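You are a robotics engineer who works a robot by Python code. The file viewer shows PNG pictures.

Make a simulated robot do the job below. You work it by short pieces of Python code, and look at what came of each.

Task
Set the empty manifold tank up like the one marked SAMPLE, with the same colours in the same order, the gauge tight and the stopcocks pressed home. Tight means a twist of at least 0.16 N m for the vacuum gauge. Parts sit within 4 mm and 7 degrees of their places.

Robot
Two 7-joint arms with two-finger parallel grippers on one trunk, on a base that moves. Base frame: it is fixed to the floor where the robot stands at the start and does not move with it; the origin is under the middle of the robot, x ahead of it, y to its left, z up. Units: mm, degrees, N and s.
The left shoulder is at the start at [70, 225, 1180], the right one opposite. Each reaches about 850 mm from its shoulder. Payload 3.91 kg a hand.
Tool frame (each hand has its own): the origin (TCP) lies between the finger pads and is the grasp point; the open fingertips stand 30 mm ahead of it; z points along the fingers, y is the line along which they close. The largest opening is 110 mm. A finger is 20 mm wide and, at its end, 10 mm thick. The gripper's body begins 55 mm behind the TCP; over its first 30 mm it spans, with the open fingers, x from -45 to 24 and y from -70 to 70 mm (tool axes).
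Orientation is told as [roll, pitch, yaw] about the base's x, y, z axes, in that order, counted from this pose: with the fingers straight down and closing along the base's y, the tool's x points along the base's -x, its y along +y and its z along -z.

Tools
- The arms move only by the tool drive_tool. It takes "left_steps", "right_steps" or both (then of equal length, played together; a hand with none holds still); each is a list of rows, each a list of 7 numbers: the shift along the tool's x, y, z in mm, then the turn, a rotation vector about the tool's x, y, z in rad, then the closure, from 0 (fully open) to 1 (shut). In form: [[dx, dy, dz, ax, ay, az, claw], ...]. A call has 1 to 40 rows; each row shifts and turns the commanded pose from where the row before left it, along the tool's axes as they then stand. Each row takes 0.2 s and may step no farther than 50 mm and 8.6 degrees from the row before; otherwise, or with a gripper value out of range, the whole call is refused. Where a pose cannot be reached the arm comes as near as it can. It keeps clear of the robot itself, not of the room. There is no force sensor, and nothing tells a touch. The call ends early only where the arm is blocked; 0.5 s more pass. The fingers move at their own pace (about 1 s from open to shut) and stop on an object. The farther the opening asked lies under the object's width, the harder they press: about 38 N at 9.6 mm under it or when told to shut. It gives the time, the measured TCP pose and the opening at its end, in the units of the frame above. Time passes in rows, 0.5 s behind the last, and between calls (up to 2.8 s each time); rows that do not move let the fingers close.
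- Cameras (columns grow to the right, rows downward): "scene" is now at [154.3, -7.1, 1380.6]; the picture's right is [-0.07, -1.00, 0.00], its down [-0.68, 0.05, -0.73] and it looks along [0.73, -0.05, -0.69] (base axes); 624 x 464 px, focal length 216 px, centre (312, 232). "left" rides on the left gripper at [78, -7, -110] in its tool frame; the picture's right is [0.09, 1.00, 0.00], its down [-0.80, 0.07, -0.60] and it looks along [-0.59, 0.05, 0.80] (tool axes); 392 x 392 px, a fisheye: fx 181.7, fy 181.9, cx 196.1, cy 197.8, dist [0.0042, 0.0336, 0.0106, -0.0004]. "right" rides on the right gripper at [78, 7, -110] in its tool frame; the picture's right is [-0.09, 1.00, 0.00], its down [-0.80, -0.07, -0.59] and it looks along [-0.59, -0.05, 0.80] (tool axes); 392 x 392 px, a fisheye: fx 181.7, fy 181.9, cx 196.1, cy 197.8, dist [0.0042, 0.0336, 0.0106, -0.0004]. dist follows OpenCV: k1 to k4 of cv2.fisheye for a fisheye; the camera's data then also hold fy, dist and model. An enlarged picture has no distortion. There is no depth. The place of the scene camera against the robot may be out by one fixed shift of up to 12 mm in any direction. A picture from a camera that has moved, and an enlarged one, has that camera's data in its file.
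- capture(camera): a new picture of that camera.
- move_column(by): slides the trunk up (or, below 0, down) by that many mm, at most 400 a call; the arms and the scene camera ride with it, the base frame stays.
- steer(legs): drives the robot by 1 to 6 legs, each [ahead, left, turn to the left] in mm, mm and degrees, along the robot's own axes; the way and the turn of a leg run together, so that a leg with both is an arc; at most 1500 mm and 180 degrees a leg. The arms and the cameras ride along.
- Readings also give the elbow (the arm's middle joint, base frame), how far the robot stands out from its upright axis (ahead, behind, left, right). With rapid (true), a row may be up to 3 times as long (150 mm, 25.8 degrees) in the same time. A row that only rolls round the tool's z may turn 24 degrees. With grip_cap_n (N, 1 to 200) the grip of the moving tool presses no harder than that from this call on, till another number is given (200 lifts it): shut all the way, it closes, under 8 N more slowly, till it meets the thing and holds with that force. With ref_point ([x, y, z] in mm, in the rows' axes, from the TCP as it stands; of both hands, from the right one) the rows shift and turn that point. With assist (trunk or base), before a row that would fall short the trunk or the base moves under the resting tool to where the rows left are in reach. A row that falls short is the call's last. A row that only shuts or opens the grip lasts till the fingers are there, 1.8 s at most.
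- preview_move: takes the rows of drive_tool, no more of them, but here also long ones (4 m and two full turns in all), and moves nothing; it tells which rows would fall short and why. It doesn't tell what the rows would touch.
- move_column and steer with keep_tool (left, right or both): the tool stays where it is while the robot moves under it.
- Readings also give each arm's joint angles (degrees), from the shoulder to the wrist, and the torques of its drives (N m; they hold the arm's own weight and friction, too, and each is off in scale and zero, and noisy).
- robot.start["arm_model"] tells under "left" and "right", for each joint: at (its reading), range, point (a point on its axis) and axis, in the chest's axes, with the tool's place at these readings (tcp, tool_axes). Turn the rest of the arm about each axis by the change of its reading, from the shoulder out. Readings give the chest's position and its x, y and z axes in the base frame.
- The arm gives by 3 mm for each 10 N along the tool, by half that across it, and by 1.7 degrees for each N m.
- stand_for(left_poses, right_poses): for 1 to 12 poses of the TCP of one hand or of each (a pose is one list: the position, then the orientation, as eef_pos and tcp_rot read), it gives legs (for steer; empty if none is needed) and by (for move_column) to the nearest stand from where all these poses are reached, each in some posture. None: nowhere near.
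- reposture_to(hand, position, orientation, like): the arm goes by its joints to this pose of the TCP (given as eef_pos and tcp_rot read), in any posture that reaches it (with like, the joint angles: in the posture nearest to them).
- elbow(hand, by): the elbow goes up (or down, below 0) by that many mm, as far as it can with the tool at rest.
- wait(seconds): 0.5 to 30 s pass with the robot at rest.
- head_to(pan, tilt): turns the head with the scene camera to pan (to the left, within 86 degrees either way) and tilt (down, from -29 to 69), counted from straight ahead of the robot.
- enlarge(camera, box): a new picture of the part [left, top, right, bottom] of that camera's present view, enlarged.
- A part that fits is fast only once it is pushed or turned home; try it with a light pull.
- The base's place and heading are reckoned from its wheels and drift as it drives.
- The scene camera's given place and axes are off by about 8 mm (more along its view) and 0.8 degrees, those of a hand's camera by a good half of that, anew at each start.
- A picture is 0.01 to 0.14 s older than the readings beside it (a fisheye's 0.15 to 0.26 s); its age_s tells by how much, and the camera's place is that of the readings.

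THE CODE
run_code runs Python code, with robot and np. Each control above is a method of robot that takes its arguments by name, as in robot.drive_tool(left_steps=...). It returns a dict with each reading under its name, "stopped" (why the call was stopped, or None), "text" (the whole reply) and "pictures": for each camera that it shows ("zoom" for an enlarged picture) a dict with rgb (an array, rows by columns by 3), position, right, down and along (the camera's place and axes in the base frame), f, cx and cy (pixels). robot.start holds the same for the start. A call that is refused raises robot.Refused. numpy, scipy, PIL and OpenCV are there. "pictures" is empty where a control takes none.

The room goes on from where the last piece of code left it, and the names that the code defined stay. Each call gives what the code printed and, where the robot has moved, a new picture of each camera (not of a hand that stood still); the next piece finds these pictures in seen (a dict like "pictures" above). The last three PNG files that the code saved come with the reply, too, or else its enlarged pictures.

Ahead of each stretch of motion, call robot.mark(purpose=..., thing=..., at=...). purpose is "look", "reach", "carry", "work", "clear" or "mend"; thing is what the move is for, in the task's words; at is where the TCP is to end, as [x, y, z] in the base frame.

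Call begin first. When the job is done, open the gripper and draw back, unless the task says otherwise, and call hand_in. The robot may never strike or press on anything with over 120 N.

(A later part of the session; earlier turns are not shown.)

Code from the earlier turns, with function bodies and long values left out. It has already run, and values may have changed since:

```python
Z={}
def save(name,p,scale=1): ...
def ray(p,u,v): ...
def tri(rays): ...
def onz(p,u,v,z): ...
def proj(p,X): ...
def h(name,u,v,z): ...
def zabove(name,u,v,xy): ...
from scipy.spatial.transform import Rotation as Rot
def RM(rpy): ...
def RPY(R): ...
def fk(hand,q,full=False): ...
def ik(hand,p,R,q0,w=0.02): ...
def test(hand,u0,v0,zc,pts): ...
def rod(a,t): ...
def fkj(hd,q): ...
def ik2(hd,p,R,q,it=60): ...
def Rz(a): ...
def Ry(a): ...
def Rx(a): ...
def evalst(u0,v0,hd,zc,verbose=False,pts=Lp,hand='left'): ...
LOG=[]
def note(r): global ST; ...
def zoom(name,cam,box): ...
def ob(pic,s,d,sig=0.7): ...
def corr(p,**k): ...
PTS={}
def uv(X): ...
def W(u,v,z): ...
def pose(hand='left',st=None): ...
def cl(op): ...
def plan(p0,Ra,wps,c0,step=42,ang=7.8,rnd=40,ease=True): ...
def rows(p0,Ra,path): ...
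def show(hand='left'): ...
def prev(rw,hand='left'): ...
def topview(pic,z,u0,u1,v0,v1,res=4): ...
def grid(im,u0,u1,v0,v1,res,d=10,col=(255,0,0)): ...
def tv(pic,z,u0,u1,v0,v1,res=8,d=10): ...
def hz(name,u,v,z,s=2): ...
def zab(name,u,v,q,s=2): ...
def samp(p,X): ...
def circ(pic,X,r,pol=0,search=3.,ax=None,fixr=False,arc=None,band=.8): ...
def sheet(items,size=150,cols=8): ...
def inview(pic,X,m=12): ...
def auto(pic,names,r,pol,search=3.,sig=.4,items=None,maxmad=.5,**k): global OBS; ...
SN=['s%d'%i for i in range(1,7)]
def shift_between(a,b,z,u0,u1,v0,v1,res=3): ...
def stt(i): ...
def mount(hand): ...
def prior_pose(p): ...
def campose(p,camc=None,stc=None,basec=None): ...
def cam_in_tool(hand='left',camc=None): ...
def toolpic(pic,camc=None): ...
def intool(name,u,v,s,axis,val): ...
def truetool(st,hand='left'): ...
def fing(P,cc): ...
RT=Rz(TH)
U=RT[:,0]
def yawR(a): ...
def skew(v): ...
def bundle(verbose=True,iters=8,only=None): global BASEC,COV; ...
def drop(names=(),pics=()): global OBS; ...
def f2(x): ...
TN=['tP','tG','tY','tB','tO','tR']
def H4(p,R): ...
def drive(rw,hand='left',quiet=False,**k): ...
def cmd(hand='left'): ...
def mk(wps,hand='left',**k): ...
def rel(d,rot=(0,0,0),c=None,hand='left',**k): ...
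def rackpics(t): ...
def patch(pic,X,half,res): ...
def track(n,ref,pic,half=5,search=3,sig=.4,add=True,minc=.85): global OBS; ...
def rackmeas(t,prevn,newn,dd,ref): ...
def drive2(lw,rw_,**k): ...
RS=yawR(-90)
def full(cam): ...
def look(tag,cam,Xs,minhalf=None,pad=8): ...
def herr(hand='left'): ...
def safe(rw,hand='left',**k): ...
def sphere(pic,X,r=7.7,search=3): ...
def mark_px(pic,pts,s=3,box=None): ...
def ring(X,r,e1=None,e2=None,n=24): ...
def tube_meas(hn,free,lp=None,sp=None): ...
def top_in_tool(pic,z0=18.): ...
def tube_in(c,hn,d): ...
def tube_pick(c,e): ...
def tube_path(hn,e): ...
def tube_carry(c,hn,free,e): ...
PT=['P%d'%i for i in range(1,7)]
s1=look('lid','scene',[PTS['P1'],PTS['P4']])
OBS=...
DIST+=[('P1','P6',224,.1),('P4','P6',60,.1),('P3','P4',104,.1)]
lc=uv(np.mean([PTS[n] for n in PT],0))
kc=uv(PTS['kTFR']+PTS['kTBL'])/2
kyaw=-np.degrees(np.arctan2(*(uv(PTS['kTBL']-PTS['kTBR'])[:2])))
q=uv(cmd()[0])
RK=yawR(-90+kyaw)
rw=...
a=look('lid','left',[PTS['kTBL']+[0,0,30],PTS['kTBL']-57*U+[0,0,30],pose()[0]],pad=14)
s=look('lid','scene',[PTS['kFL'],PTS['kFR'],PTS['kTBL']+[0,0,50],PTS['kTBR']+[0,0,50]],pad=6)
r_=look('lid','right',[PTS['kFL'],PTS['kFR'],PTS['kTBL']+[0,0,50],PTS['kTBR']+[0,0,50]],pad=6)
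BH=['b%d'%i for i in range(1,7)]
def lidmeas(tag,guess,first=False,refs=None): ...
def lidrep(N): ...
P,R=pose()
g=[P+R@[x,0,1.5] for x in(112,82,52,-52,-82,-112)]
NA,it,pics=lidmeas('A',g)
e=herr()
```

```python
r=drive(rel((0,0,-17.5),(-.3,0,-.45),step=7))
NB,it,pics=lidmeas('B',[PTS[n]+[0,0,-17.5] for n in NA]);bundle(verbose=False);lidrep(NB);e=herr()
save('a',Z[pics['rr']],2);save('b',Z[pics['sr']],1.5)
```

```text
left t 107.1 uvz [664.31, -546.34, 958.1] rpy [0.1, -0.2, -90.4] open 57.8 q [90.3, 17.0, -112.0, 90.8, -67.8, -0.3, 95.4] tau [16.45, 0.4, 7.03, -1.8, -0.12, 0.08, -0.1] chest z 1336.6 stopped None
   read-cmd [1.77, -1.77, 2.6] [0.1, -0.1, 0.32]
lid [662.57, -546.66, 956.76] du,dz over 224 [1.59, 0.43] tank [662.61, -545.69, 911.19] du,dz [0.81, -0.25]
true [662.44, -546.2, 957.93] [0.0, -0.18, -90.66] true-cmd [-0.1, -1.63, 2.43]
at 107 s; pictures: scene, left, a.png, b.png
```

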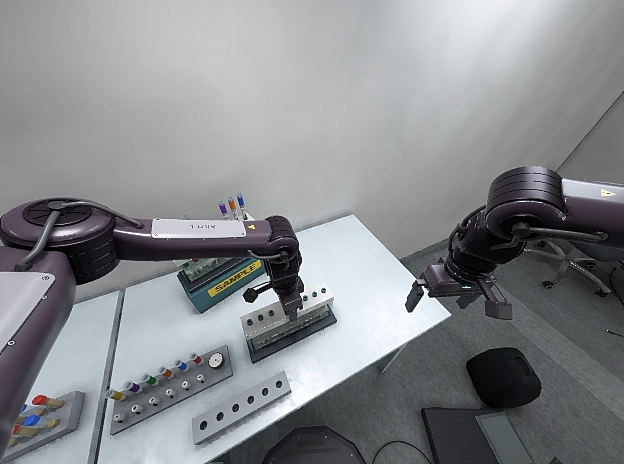

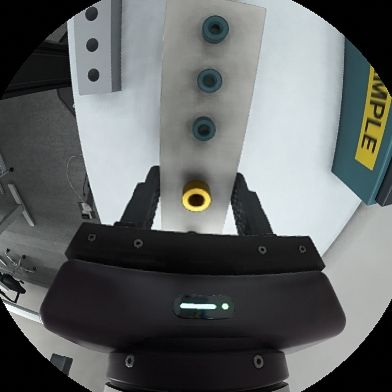

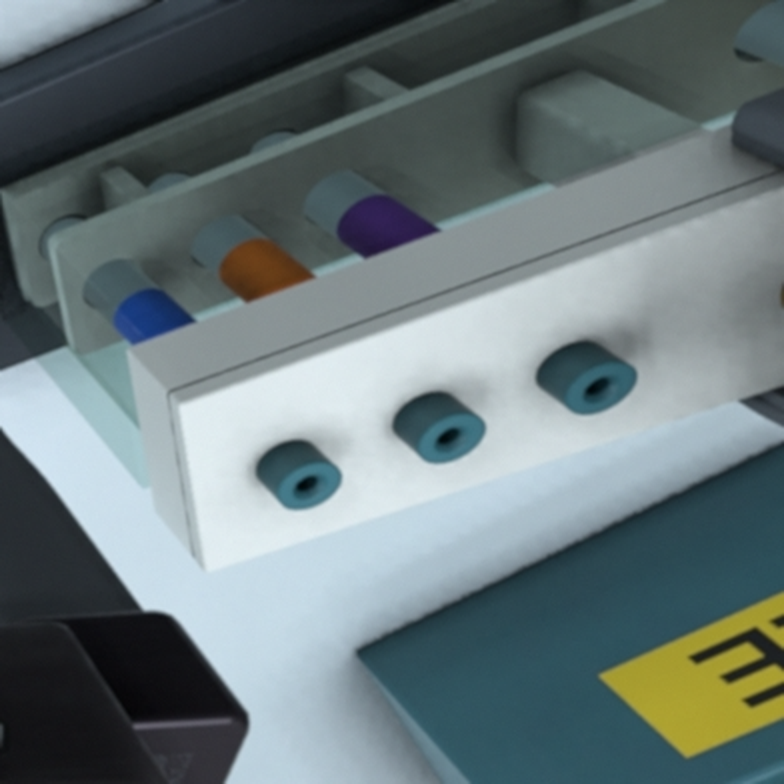

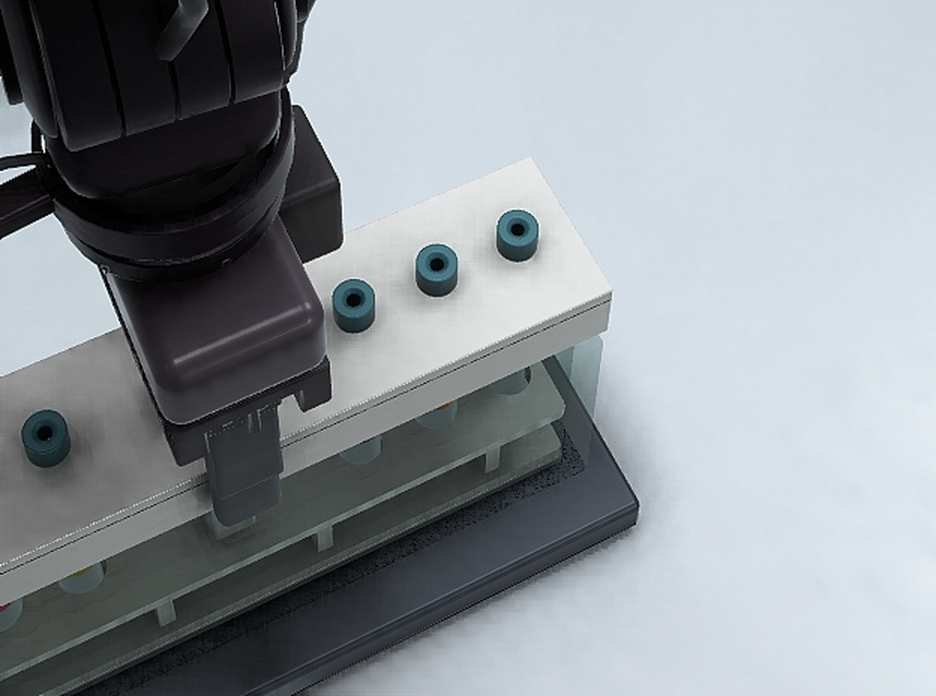

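```python
p,R=cmd();R2=Rot.from_rotvec(RT@np.radians([-.1,0,.12])).as_matrix()@R
r=drive(mk([(p+W(0,.7,-2),R2,None),(p+W(0,.7,-11.5),R2,None)],step=3,rnd=1))
NC,it,pics=lidmeas('C',[PTS[n]+W(0,.7,-10) for n in NB]);bundle(verbose=False);lidrep(NC);e=herr()
save('a',Z[pics['rr']],2);save('b',Z[pics['sr']],1.5);save('c',Z[pics['sl']],1.5)
```

```text
left t 108.8 uvz [662.92, -546.31, 948.7] rpy [0.1, -0.2, -90.3] open 57.8 q [89.2, 16.7, -112.5, 89.8, -67.0, -1.0, 94.8] tau [13.6, -0.07, 5.0, -2.45, 0.03, -0.06, -0.19] chest z 1336.0 stopped None
   read-cmd [0.38, -2.44, 4.7] [0.2, -0.1, 0.3]
lid [662.67, -545.9, 946.84] du,dz over 224 [1.46, -0.13] tank [662.61, -545.67, 911.24] du,dz [0.82, -0.2]
true [662.76, -545.46, 947.69] [0.07, -0.13, -90.49] true-cmd [0.21, -1.59, 3.69]
at 109 s; pictures: scene, left, a.png, b.png, c.png
```

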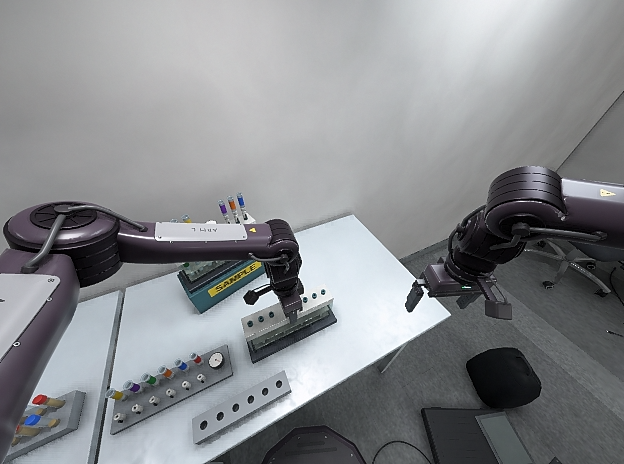

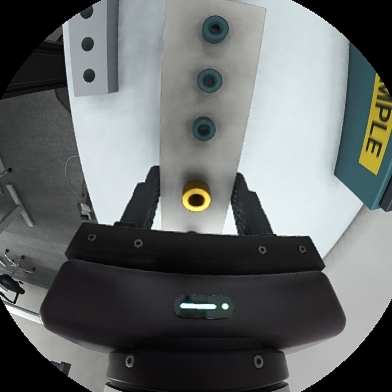

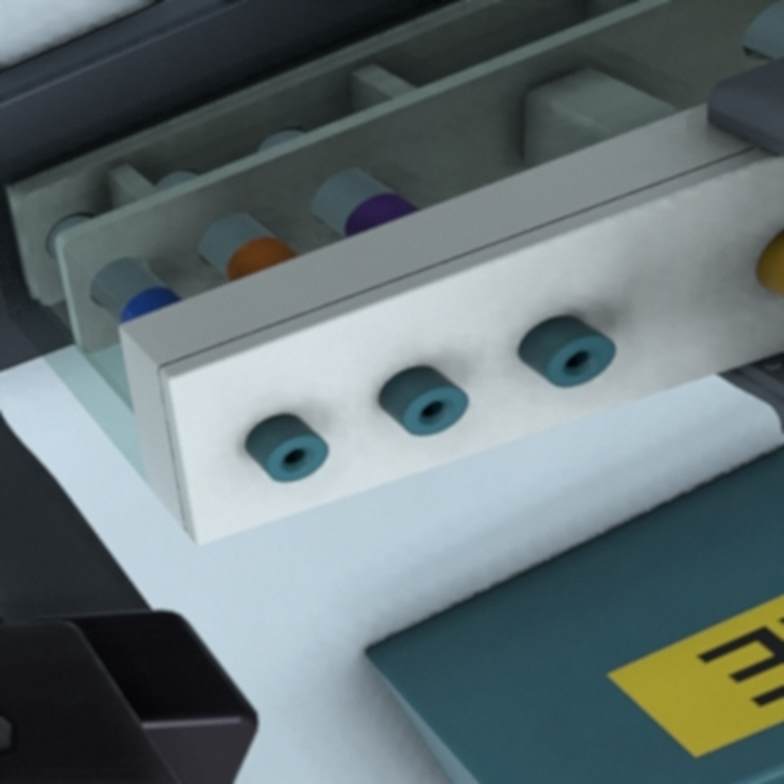

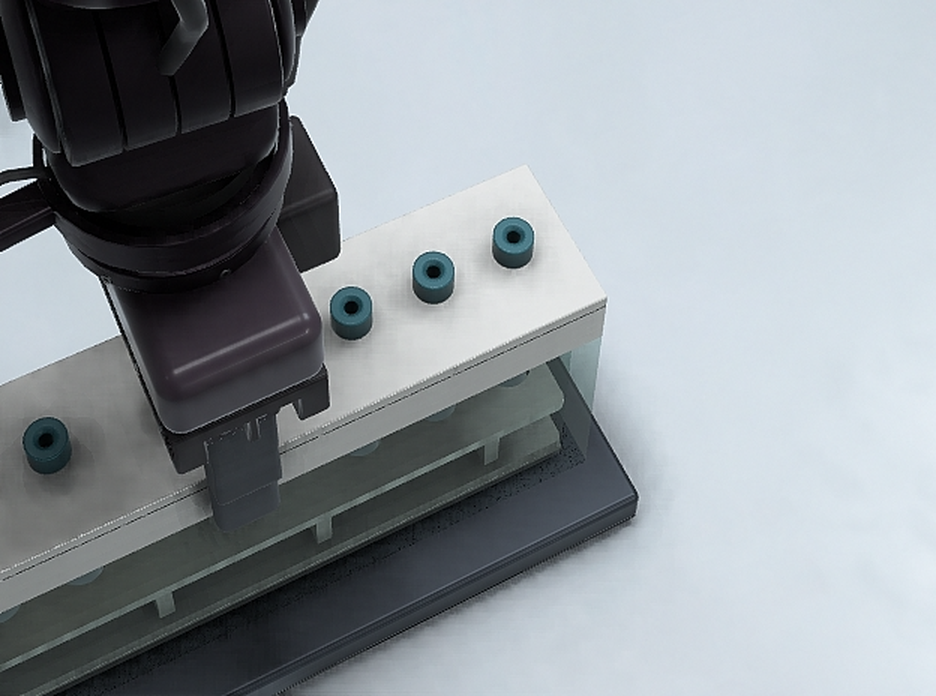

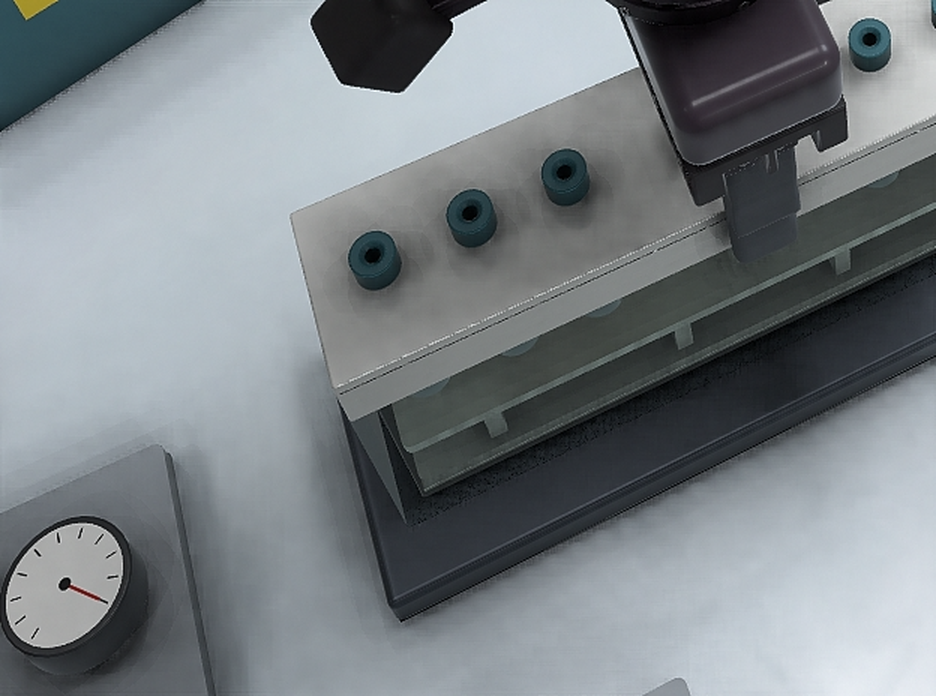

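```python
robot.mark(purpose='clear',thing='lid',at=W(662,-546,992).tolist())
r=drive([[0,0,0,0,0,0,cl(72)]])
ND,it,pics=lidmeas('D',[PTS[n] for n in NC]);bundle(verbose=False);lidrep(ND);e=herr()
for n in ND:print(n,f2(uv(PTS[n])))
G0=uv(PTS['g']);print(G0)
q=uv(cmd()[0]);e=np.array([0,-1.3,2.])
robot.mark(purpose='reach',thing='vacuum gauge',at=W(G0[0],G0[1],856).tolist())
rw=mk([(W(q[0],q[1],996),None,None),(W(657,-375,992),RS,cl(62)),(W(G0[0],G0[1]+1,945),RS,cl(58)),(W(*(np.r_[G0[:2],885]-e)),RS,cl(58))],step=38,rnd=22)
for pp_,Q,c_ in plan(*cmd(),[(W(q[0],q[1],996),None,None),(W(657,-375,992),RS,cl(62)),(W(G0[0],G0[1]+1,945),RS,cl(58)),(W(*(np.r_[G0[:2],885]-e)),RS,cl(58))],0,step=38,rnd=22):print(uv(pp_),end=' ')
r=safe(rw)
a=look('g','left',[PTS['g']],pad=32);save('a',Z[a],3)
```

```text
left t 109.8 uvz [663.2, -545.35, 945.9] rpy [0.1, -0.1, -90.3] open 71.7 q [88.9, 16.6, -112.6, 89.7, -66.8, -1.2, 94.7] tau [15.37, 0.8, 5.84, -1.42, -0.18, 0.11, -0.11] chest z 1335.9 stopped None
   read-cmd [0.66, -1.48, 1.9] [0.3, -0.1, 0.3]
lid [662.49, -545.86, 947.05] du,dz over 224 [1.55, -0.27] tank [662.55, -545.64, 911.23] du,dz [0.86, -0.17]
true [663.02, -545.84, 944.87] [-0.04, -0.13, -90.62] true-cmd [0.48, -1.97, 0.87]
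D1 [663.29, -433.86, 946.89]
D2 [663.06, -463.86, 946.94]
D3 [662.83, -493.85, 946.99]
D4 [662.07, -597.85, 947.2]
D5 [661.92, -627.85, 947.15]
D6 [661.76, -657.86, 947.12]
[ 654.8 -313.8  845.4]
[ 662.5 -543.9  961.2] [ 662.4 -538.6  990.2] [ 661.4 -509.9  995.2] [ 660.3 -475.6  994.4] [ 659.2 -441.2  993.6] [ 658.  -406.9  992.8] [ 657.  -373.9  988. ] [ 656.  -345.6  969.8] [ 655.1 -320.3  948. ] [ 654.8 -312.7  917.4] [ 654.8 -312.6  893.3] [ 654.8 -312.5  883. ] left t 113.6 uvz [653.71, -316.32, 886.0] rpy [-0.1, -0.2, -89.9] open 58.4 q [85.7, 55.7, -124.9, 111.1, -53.9, -15.3, 73.4] tau [10.03, 0.84, 4.62, 0.24, -0.19, 0.08, -0.03] chest z 1339.7 stopped None
   read-cmd [-1.13, -3.81, 3.0] [-0.2, 0.1, 0.1]
at 114 s; pictures: scene, left, a.png
```

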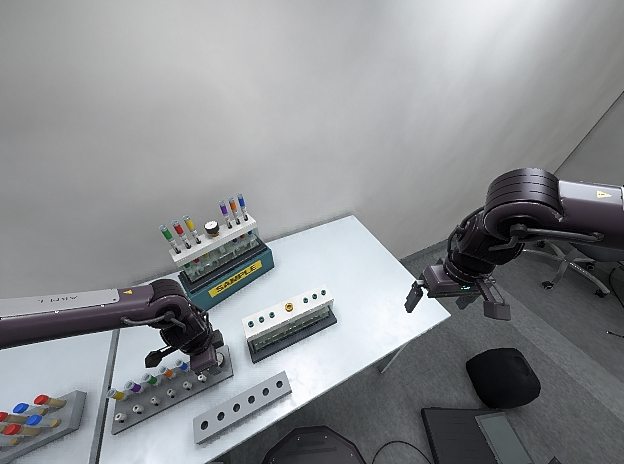

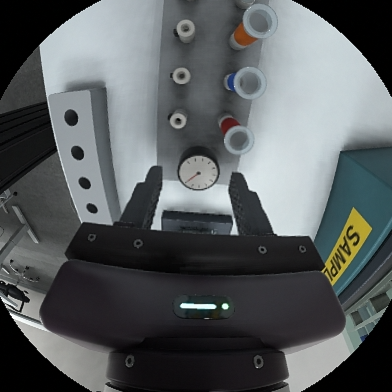

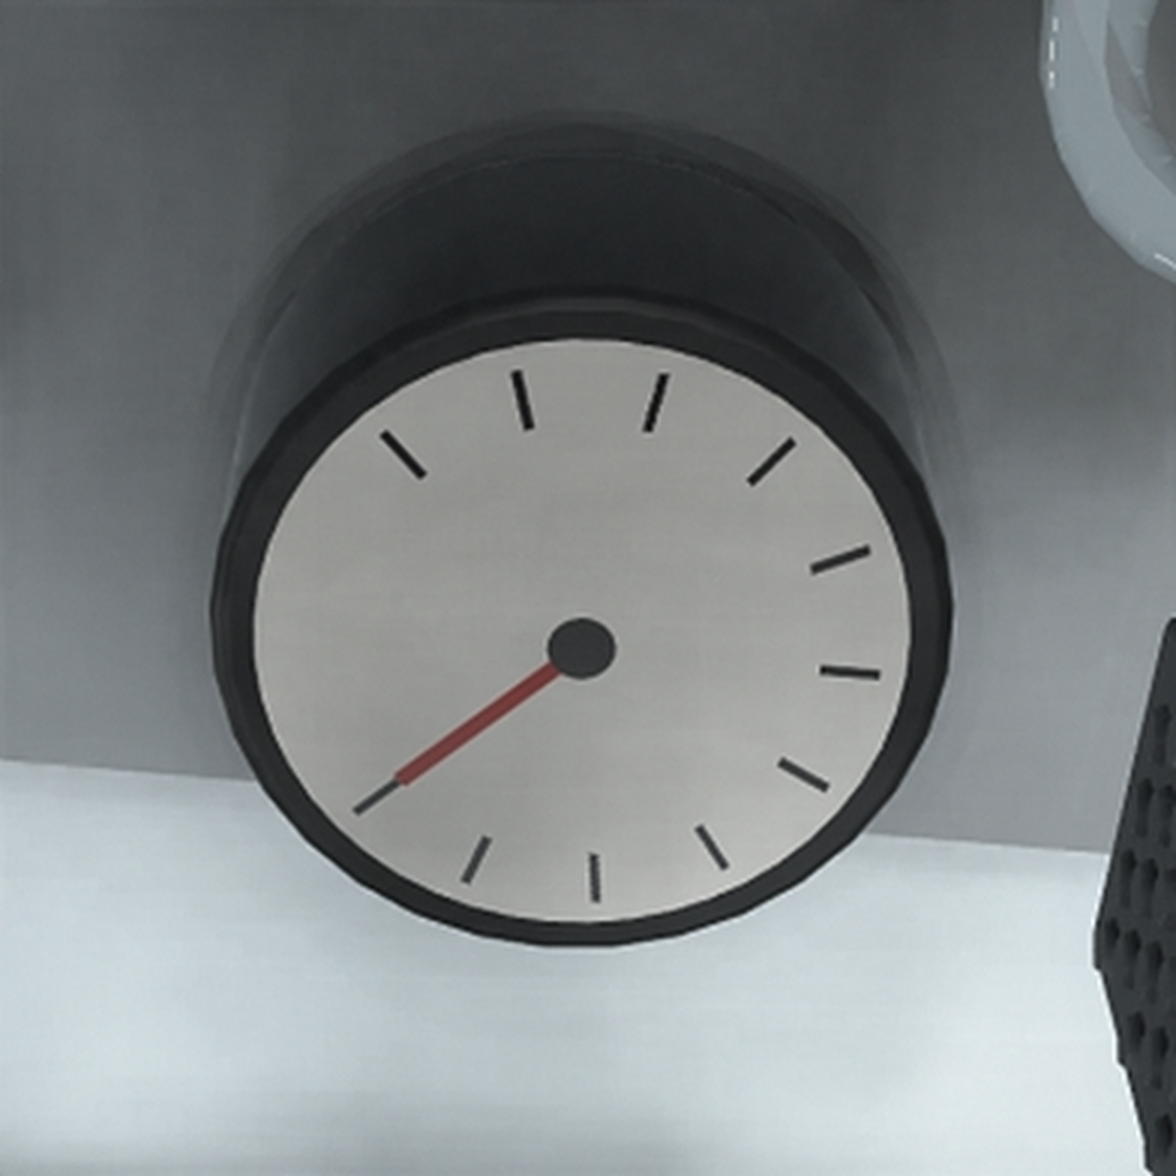

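```python
PTS['GF']=PTS['g'].copy();SS=['S%d'%i for i in range(1,7)]
for a_,b_ in zip(SN,SS):PTS[b_]=PTS[a_]+[0,0,1.2]
ls=look('s','left',[PTS['s6'],PTS['s5']],pad=16);ls4=look('s4','left',[PTS['s4']],pad=16);lc_=look('c','left',[PTS['cR'],PTS['cB']],pad=22);lb=look('b','left',[PTS['b1'],PTS['b4']],pad=12)
sl=look('l','scene',[PTS['D1'],PTS['D3'],PTS['kFL']]);sr=look('r','scene',[PTS['D4'],PTS['D6'],PTS['kFR'],(PTS['D3']+PTS['D4'])/2]);sb=look('b','scene',[PTS['b1'],PTS['b6']]);st_=look('tray','scene',[PTS['s1'],PTS['s6']])
it=[]
for pic in (a,'l12_g','l6_tray','s12_tray','s39_tray','s1_tray','tray','l1_tray'):auto(pic,['GF'],17.5,-1,2,items=it,sig=.3)
for pic in (ls,ls4,st_,'s39_tray','s1_tray','tray','l6_tray'):auto(pic,SS,6.5,-1,1.5,items=it,sig=.4,band=.6)
for pic in (lb,sb):auto(pic,BH,8.5,1,3,sig=.3)
auto(ls,SN,2.3,1,2,sig=.5);auto(st_,SN,2.45,1,2,sig=.4)
auto(sl,ND[:3],7.,0,2,sig=.3,band=.6,fixr=True);auto(sr,ND[3:],7.,0,2,sig=.3,band=.6,fixr=True)
save('a',sheet(it,120,10));save('b',Z[ls],3);save('c',Z[lc_],3)
```

```text
at 114 s; pictures: a.png, b.png, c.png
```

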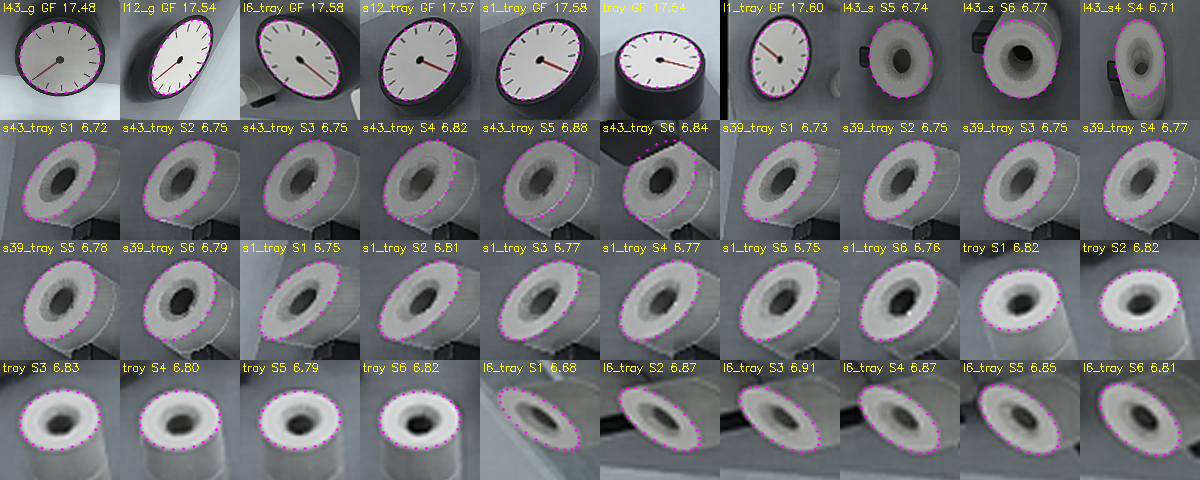

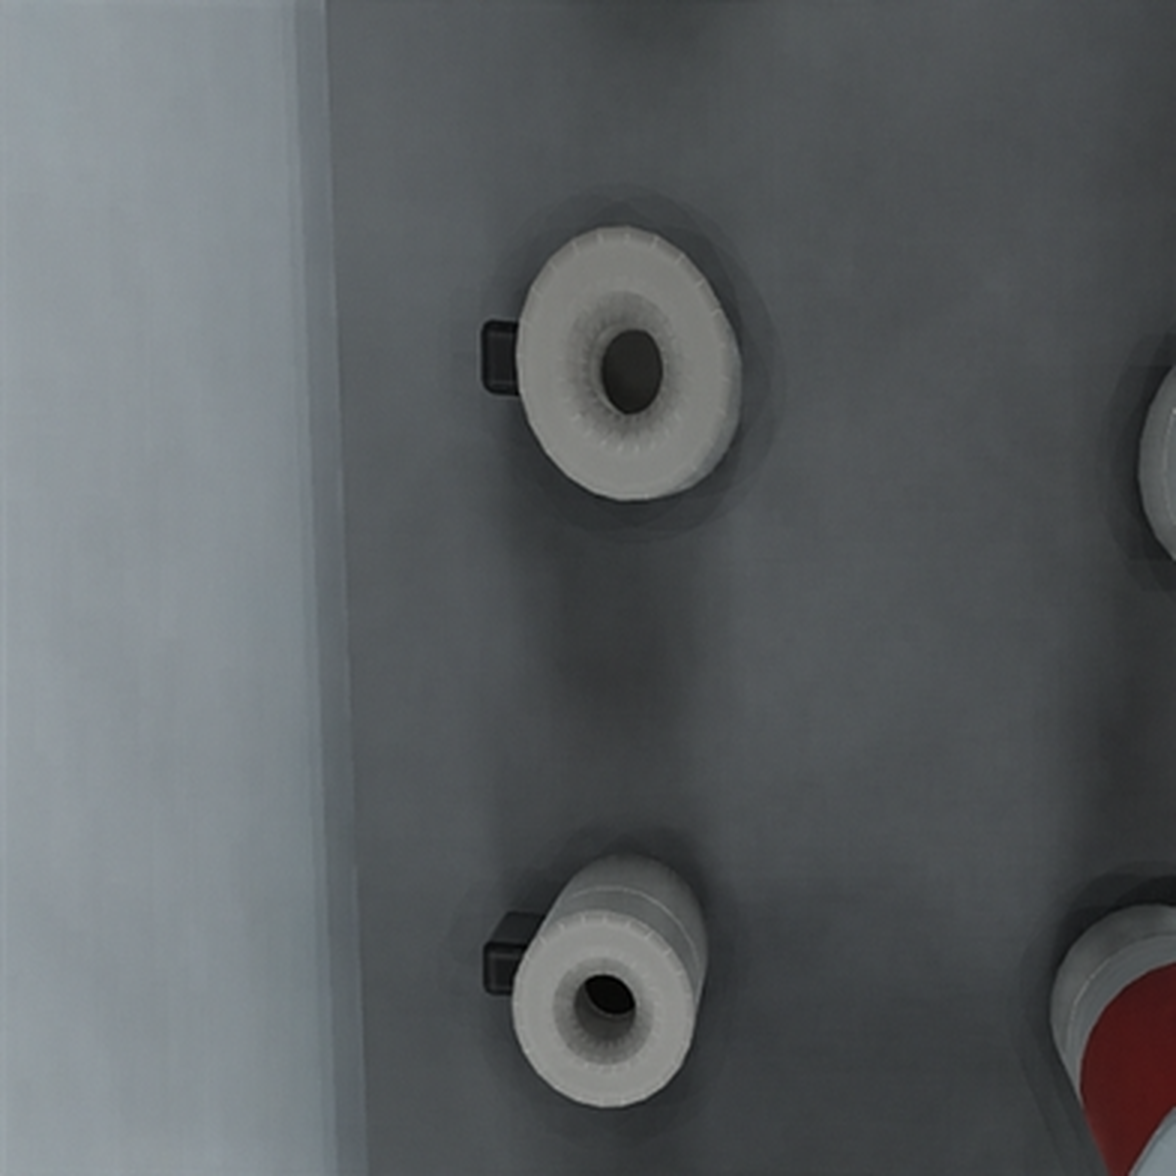

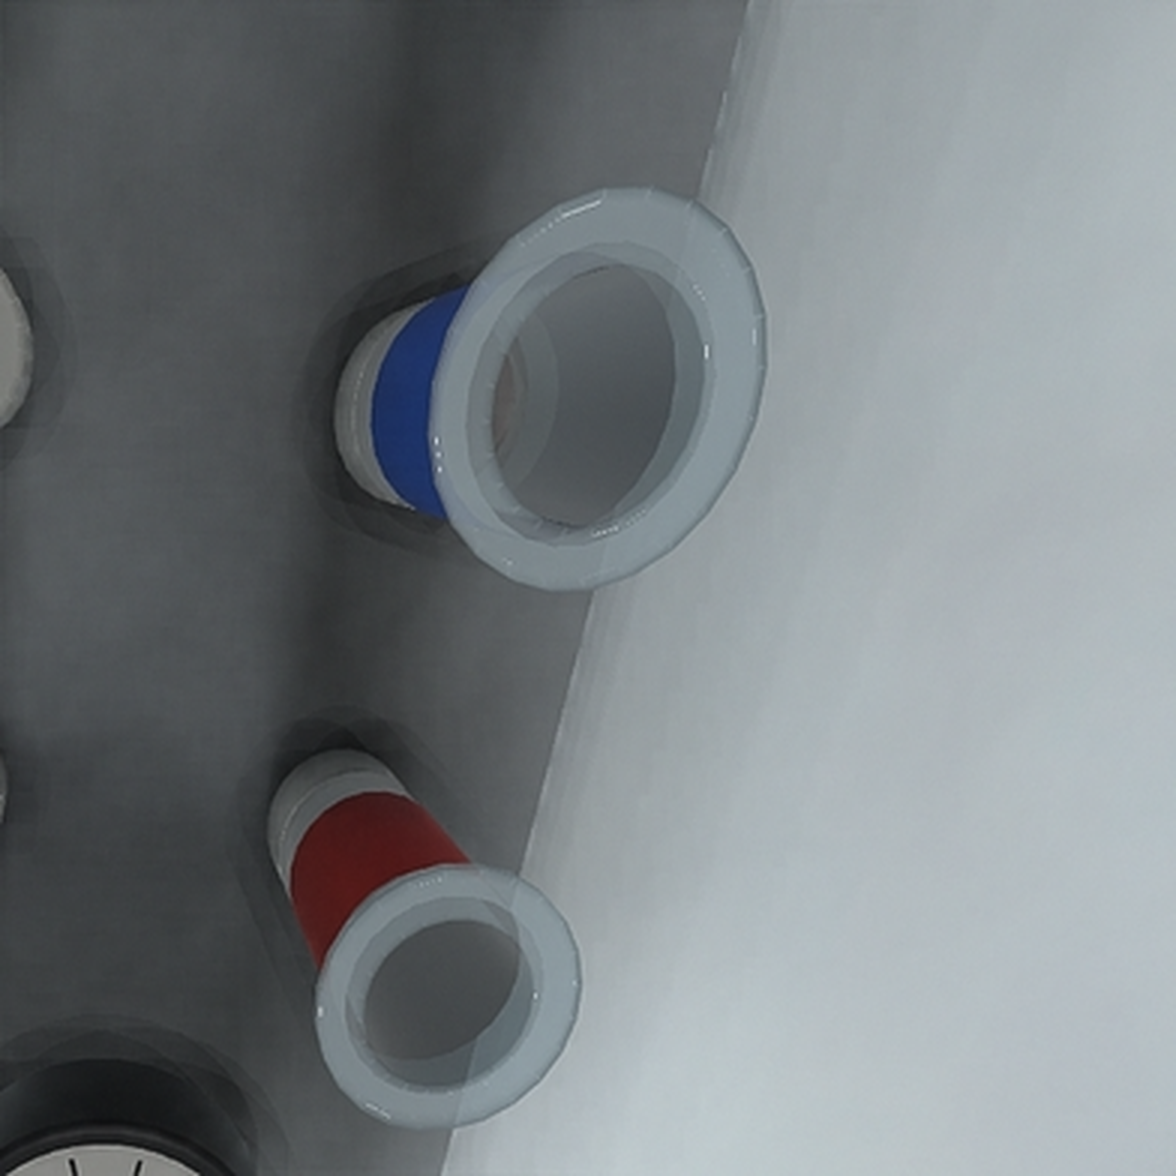

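```python
OBS=[o for o in OBS if not(o[1]==st_ and o[0] in('S4','S5','S6','s6'))]
DIST+=[('S1','S6',190,.15)]
bundle()
for n in SS+['GF']:print(n,f2(uv(PTS[n])))
e=herr();G0=uv(PTS['GF'])
r=drive(mk([(W(*(np.r_[G0[:2],876]-e)),None,cl(54)),(W(*(np.r_[G0[:2],857]-e)),None,cl(50))],step=11,rnd=4)+[[0,0,0,0,0,0,cl(50)],[0,0,0,0,0,0,1.]],grip_cap_n=16)
def dial(z0=12.):
    k=len(LOG)-1;nm='l%d_dial'%k;zoom(nm,'left',[160,150,232,222]);p=toolpic(nm);ex,ey=np.eye(3)[:2]
    X=np.array([0,0,z0])
    for i in range(3):
        c=circ(p,X,17.5,-1,4 if i==0 else 0,ax=(ex,ey));X=p['position']+(c['X']-p['position'])*17.5/c['r']
    # needle
    an=np.radians(np.arange(0,360,.5));D=np.cos(an)[:,None]*ex+np.sin(an)[:,None]*ey
    col,_=samp(p,X+np.array([5,7,9,11.])[None,:,None]*D[:,None]);red=np.clip((col[...,0]-col[...,1]).mean(1)-15,0,None)
    ang=np.degrees(np.angle((red*np.exp(1j*an)).sum()))
    return X,ang,nm
X,ang,nm=dial();print('dial in tool',f2(X),'needle',round(ang,1));save('a',Z[nm],2)
```

```text
('scene', [-7.27, 6.95, 6.7, -0.32, -0.08, -0.13]) ('left', [-0.04, -2.41, 1.1, 0.39, -0.07, -0.17]) ('right', [6.89, -0.44, -9.62, -0.0, -0.03, 0.11])
l43_g 1 rms 0.05 worst GF [ 0.1 -0. ] stc [0.21, -1.49, -1.24, 0.08, -0.04, 0.07]
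l43_s 4 rms 0.74 worst s5 [-2.  -0.4] stc [0.21, -1.49, -1.24, 0.08, -0.04, 0.07]
l43_s4 1 rms 0.02 worst S4 [ 0. -0.] stc [0.21, -1.49, -1.24, 0.08, -0.04, 0.07]
s43_tray 8 rms 0.15 worst s3 [-0.3  0.3] stc [-0.04, 0.08, 0.06, -0.0, 0.0, 0.0]
l43_b 4 rms 6.12 worst b1 [ 0.4 17.3] stc [0.21, -1.49, -1.24, 0.08, -0.04, 0.07]
s43_b 6 rms 0.14 worst b1 [-0.5  0.1] stc [-0.04, 0.08, 0.06, -0.0, 0.0, 0.0]
s43_l 3 rms 0.05 worst D1 [-0.   0.1] stc [-0.04, 0.08, 0.06, -0.0, 0.0, 0.0]
s43_r 3 rms 0.05 worst D4 [ 0.1 -0. ] stc [-0.04, 0.08, 0.06, -0.0, 0.0, 0.0]
S1 [634.25, -77.98, 840.0]
S2 [634.0, -116.0, 840.06]
S3 [633.77, -154.01, 840.06]
S4 [633.54, -192.04, 840.08]
S5 [633.32, -230.02, 840.1]
S6 [633.11, -267.97, 840.04]
GF [654.88, -314.04, 845.57]
true [653.07, -314.33, 885.56] [-0.11, -0.09, -90.02] true-cmd [-1.78, -1.82, 2.56]
left t 115.8 uvz [656.55, -314.34, 857.2] rpy [-0.4, 0.2, -89.8] open 39.1 q [81.7, 53.5, -125.3, 106.5, -50.4, -15.6, 71.2] tau [11.22, 0.86, 4.69, 0.64, -0.24, 0.12, -0.07] chest z 1339.7 stopped None
   read-cmd [-0.1, -2.13, 2.76] [0.2, 0.4, 0.2]
dial in tool [-0.84, -0.08, 11.66] needle -134.5
at 116 s; pictures: scene, left, a.png
```

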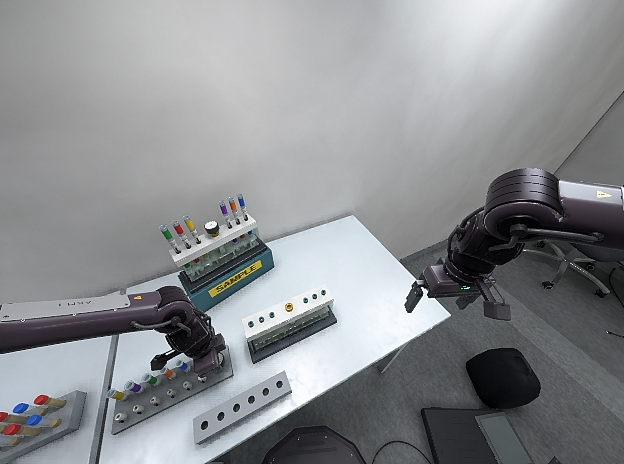

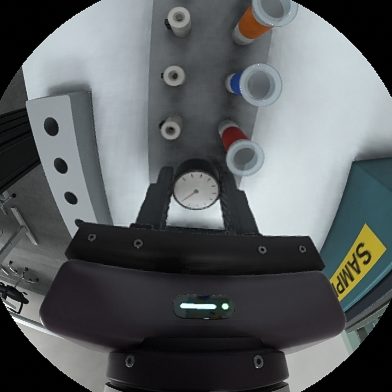

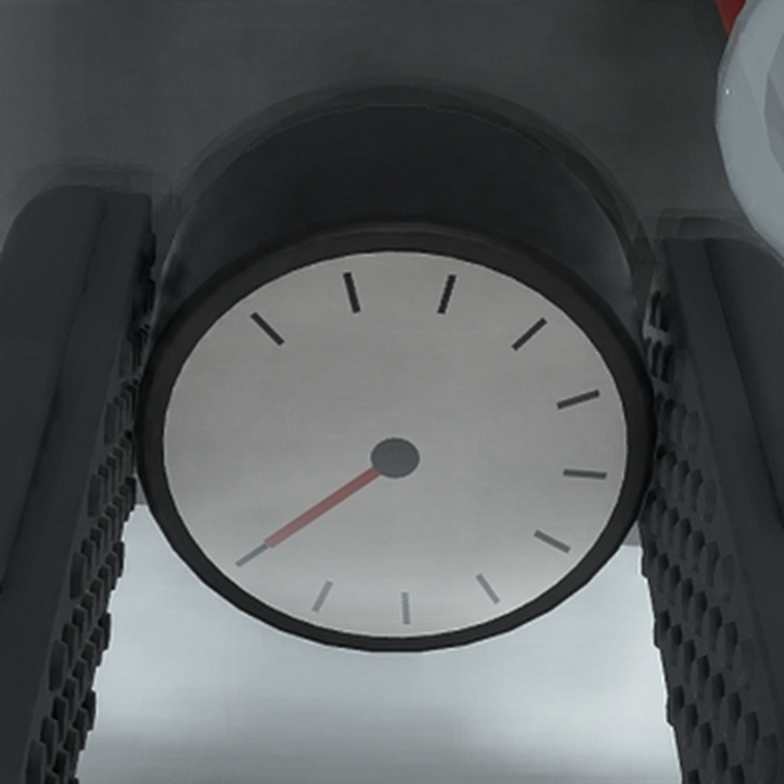

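```python
OBS=[o for o in OBS if not((o[1]=='l43_b' and o[0]=='b1') or (o[1]=='l43_s' and o[0] in SN) or (o[1]=='s43_b' and o[0]=='b1'))]
bundle(verbose=False)
BO=uv(np.mean([PTS[n] for n in ND],0))+[0,0,2.2];print(BO)
q=uv(cmd()[0]);e=np.array([0,-1.5,2.3]);RG=yawR(-24)
robot.mark(purpose='carry',thing='vacuum gauge',at=W(BO[0],BO[1],992).tolist())
off=uv(RG@np.array([-.84,-.08,0]))
tg_=np.r_[BO[:2],1009]-e-off
rw=mk([(W(q[0],q[1],900),None,None),(W(657,-335,1000),yawR(-80),None),(W(660,-420,1024),yawR(-55),None),(W(tg_[0],tg_[1],1022),RG,None),(W(*tg_),RG,None)],step=38,ang=7.5,rnd=30)
r=safe(rw)
X,ang,nm=dial();print('dial in tool',f2(X),'needle',round(ang,1))
a=look('all','left',[PTS[n] for n in ND],pad=12);save('a',Z[a],3)
s=look('all','scene',[PTS[n] for n in ND],pad=12);save('b',Z[s],2)
r_=look('g','right',[W(*BO)+[0,0,20]]);save('c',Z[r_],3)
```

```text
[ 662.6 -545.9  949.3]
left t 119.1 uvz [663.88, -547.67, 1009.0] rpy [-0.3, 0.1, -24.2] open 39.1 q [94.4, 18.6, -108.2, 94.3, -72.6, 2.9, 163.3] tau [15.31, -0.16, 6.54, -2.0, -0.15, 0.05, -0.12] chest z 1342.3 stopped None
   read-cmd [2.03, -3.65, 2.3] [-0.23, 0.21, -0.2]
dial in tool [-0.87, -0.09, 11.66] needle -134.6
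at 119 s; pictures: scene, left, a.png, b.png, c.png
```

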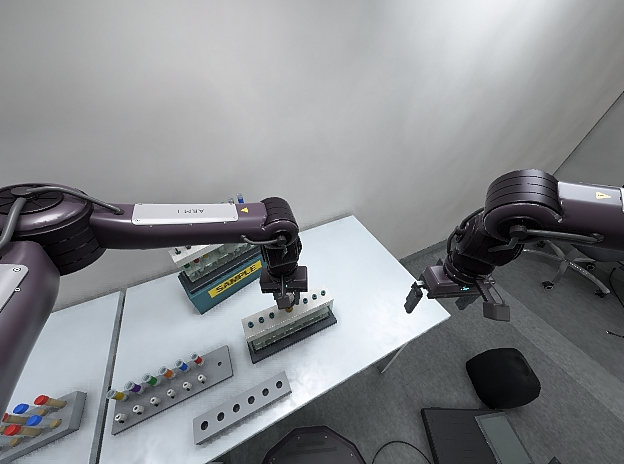

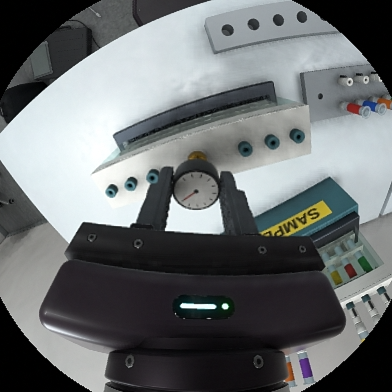

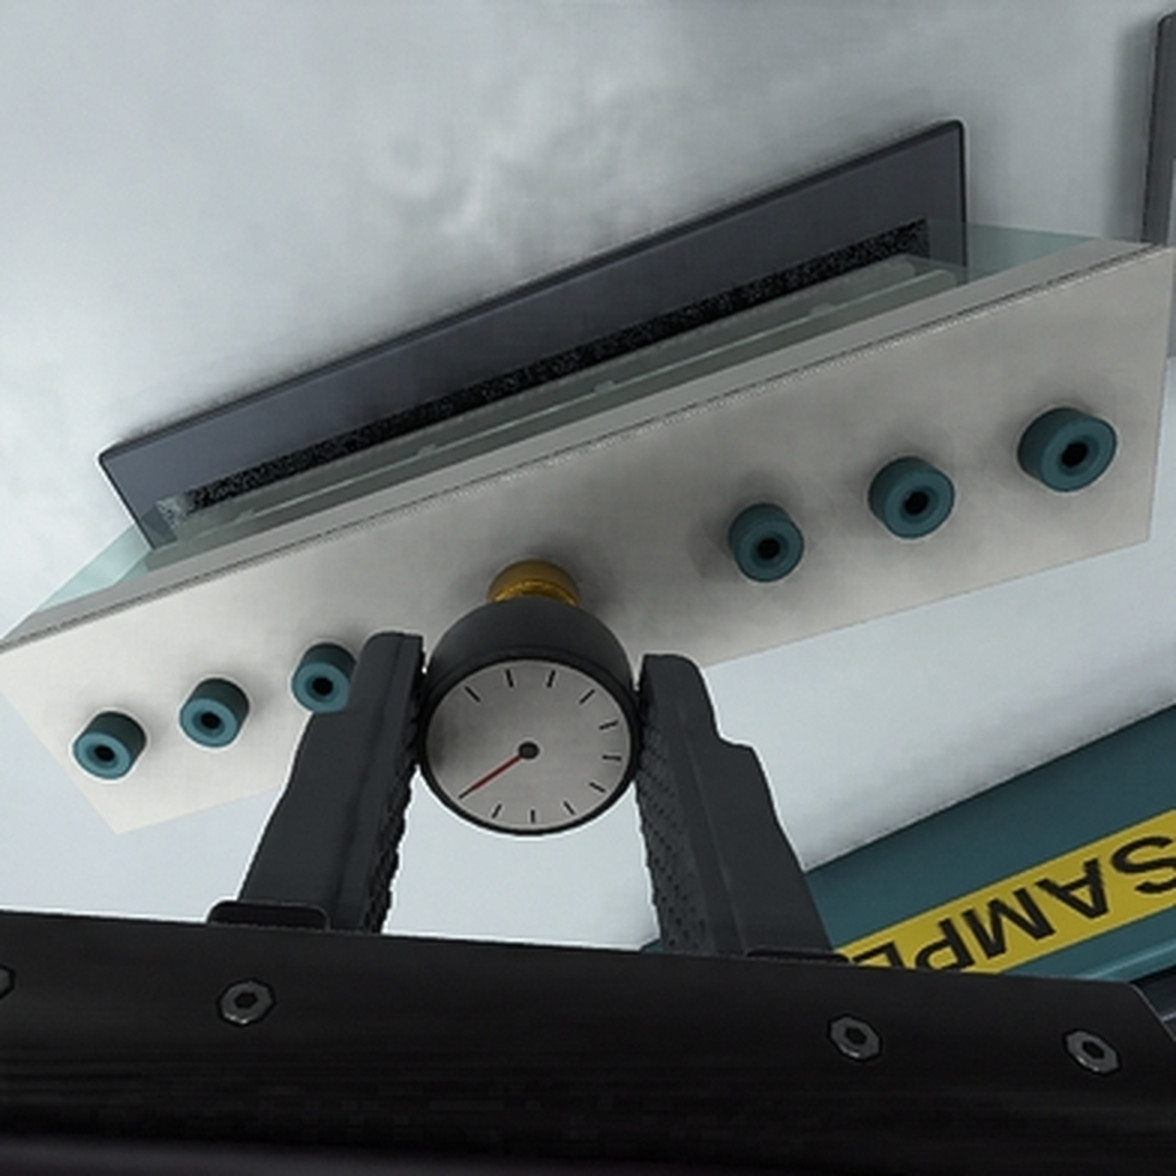

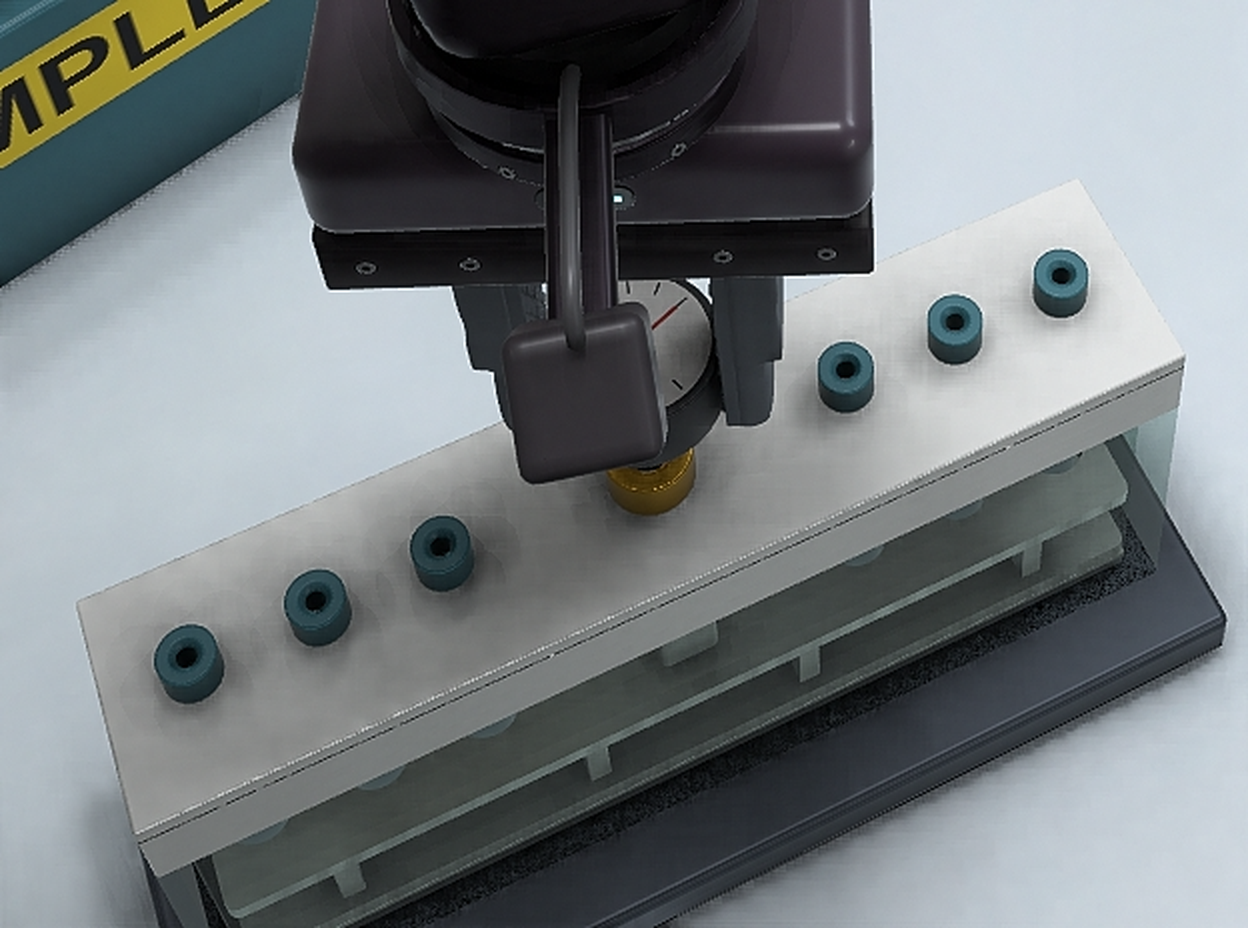

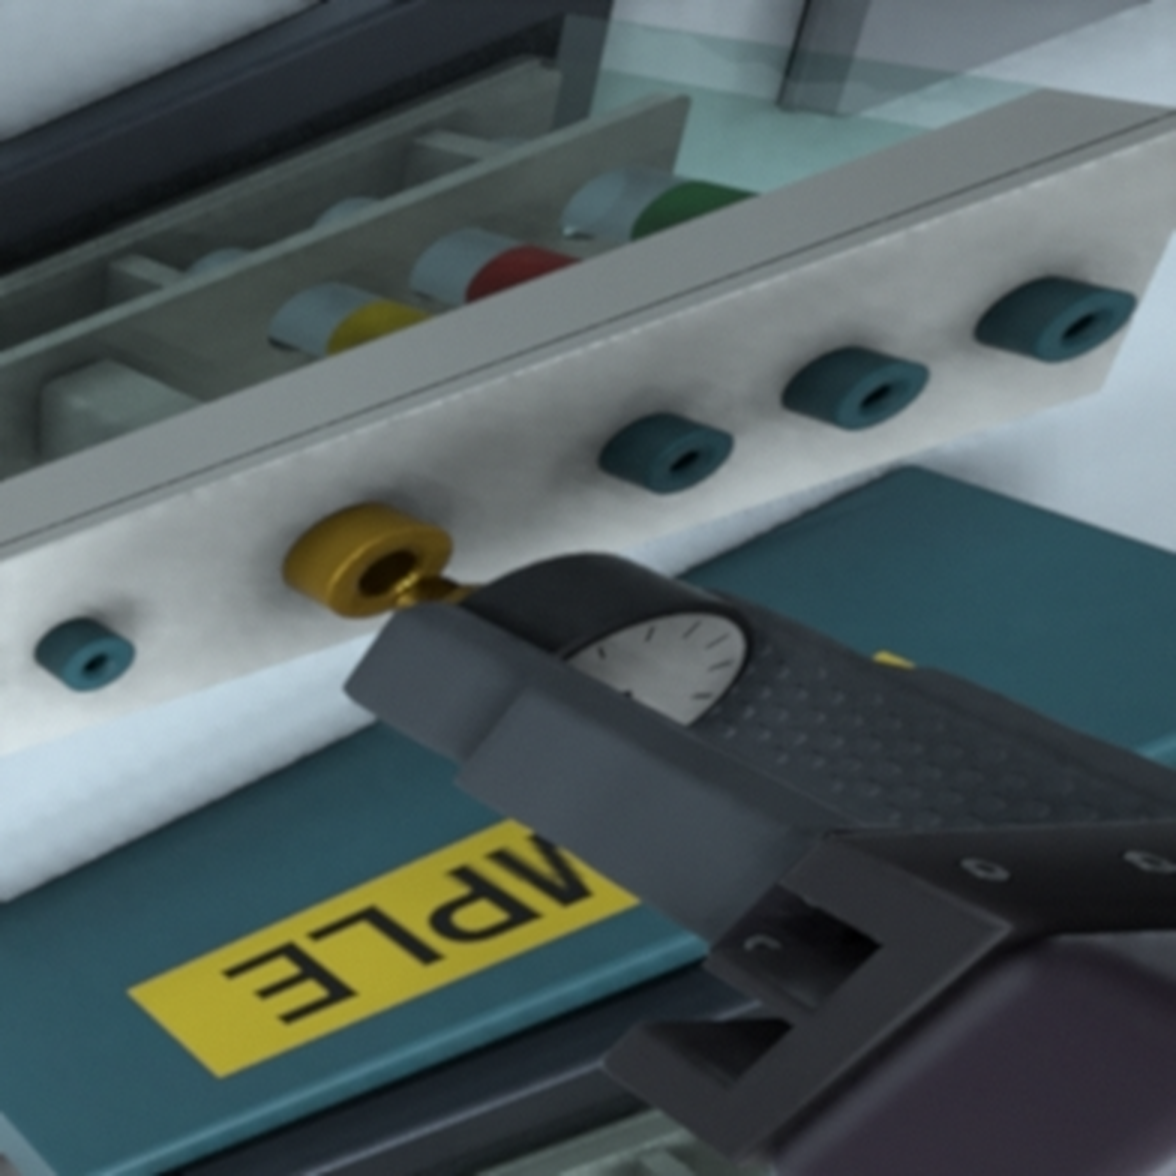

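```python
def ports_obs(names,cams=('left','scene'),items=None,search=3):
    out={}
    for cam in cams:
        for grp in (names[:3],names[3:]):
            g=[n for n in grp if inview(full(cam),PTS[n],14)]
            if not g:continue
            pic=look('p'+g[0],cam,[PTS[n] for n in g],pad=12);out[(cam,g[0])]=pic
            auto(pic,g,7.,0,search,items=items,sig=.3 if cam!='right' else .6,band=.6,fixr=True,maxmad=.35)
    return out
it=[];ports_obs(ND,('left','scene','right'),it)
lb=look('b','left',[PTS['b3'],PTS['b6']],pad=12);auto(lb,BH[2:],8.5,1,3,items=it,sig=.3)
save('a',sheet(it,120,10))
bundle();e=herr();P,R=truetool(len(LOG)-1)
BO=uv(np.mean([PTS[n] for n in ND],0))+[0,0,2.2]
print('boss',f2(BO),'dial',f2(uv(P+R@X)-BO),'stub',f2(uv(P+R@(X+[0,0,41]))-BO))
save('b',mark_px(r_,ring(W(*BO),11)+ring(W(*BO),5.3)+[P+R@(X+[0,0,t]) for t in range(0,50,5)],4,(W(*BO)+[0,0,10],700)))
```

```text
('scene', [-7.29, 7.05, 6.63, -0.3, -0.09, -0.14]) ('left', [-0.11, -2.37, 0.98, 0.41, -0.04, -0.17]) ('right', [6.93, -0.49, -9.59, -0.04, -0.02, 0.1])
l45_pD1 3 rms 0.04 worst D1 [-0.   0.1] stc [-0.24, -0.71, -0.97, 0.15, 0.04, 0.0]
l45_pD4 3 rms 0.03 worst D6 [ 0. -0.] stc [-0.24, -0.71, -0.97, 0.15, 0.04, 0.0]
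s45_pD1 3 rms 0.02 worst D2 [-0. -0.] stc [0.02, -0.01, -0.0, 0.0, 0.0, 0.0]
s45_pD4 3 rms 0.05 worst D4 [-0.1  0. ] stc [0.02, -0.01, -0.0, 0.0, 0.0, 0.0]
r45_pD3 1 rms 0.13 worst D3 [0.1 0.2] stc [-0.09, -0.12, 0.04, 0.01, -0.01, 0.01]
r45_pD4 3 rms 0.06 worst D6 [-0.  -0.1] stc [-0.09, -0.12, 0.04, 0.01, -0.01, 0.01]
l45_b 4 rms 0.06 worst b3 [ 0.  -0.1] stc [-0.24, -0.71, -0.97, 0.15, 0.04, 0.0]
true [662.03, -546.39, 1008.78] [-0.29, 0.23, -24.29] true-cmd [0.18, -2.36, 2.08]
boss [662.65, -545.86, 949.48] dial [0.06, -1.0, 47.63] stub [-0.17, -1.12, 6.63]
at 119 s; pictures: a.png, b.png
```

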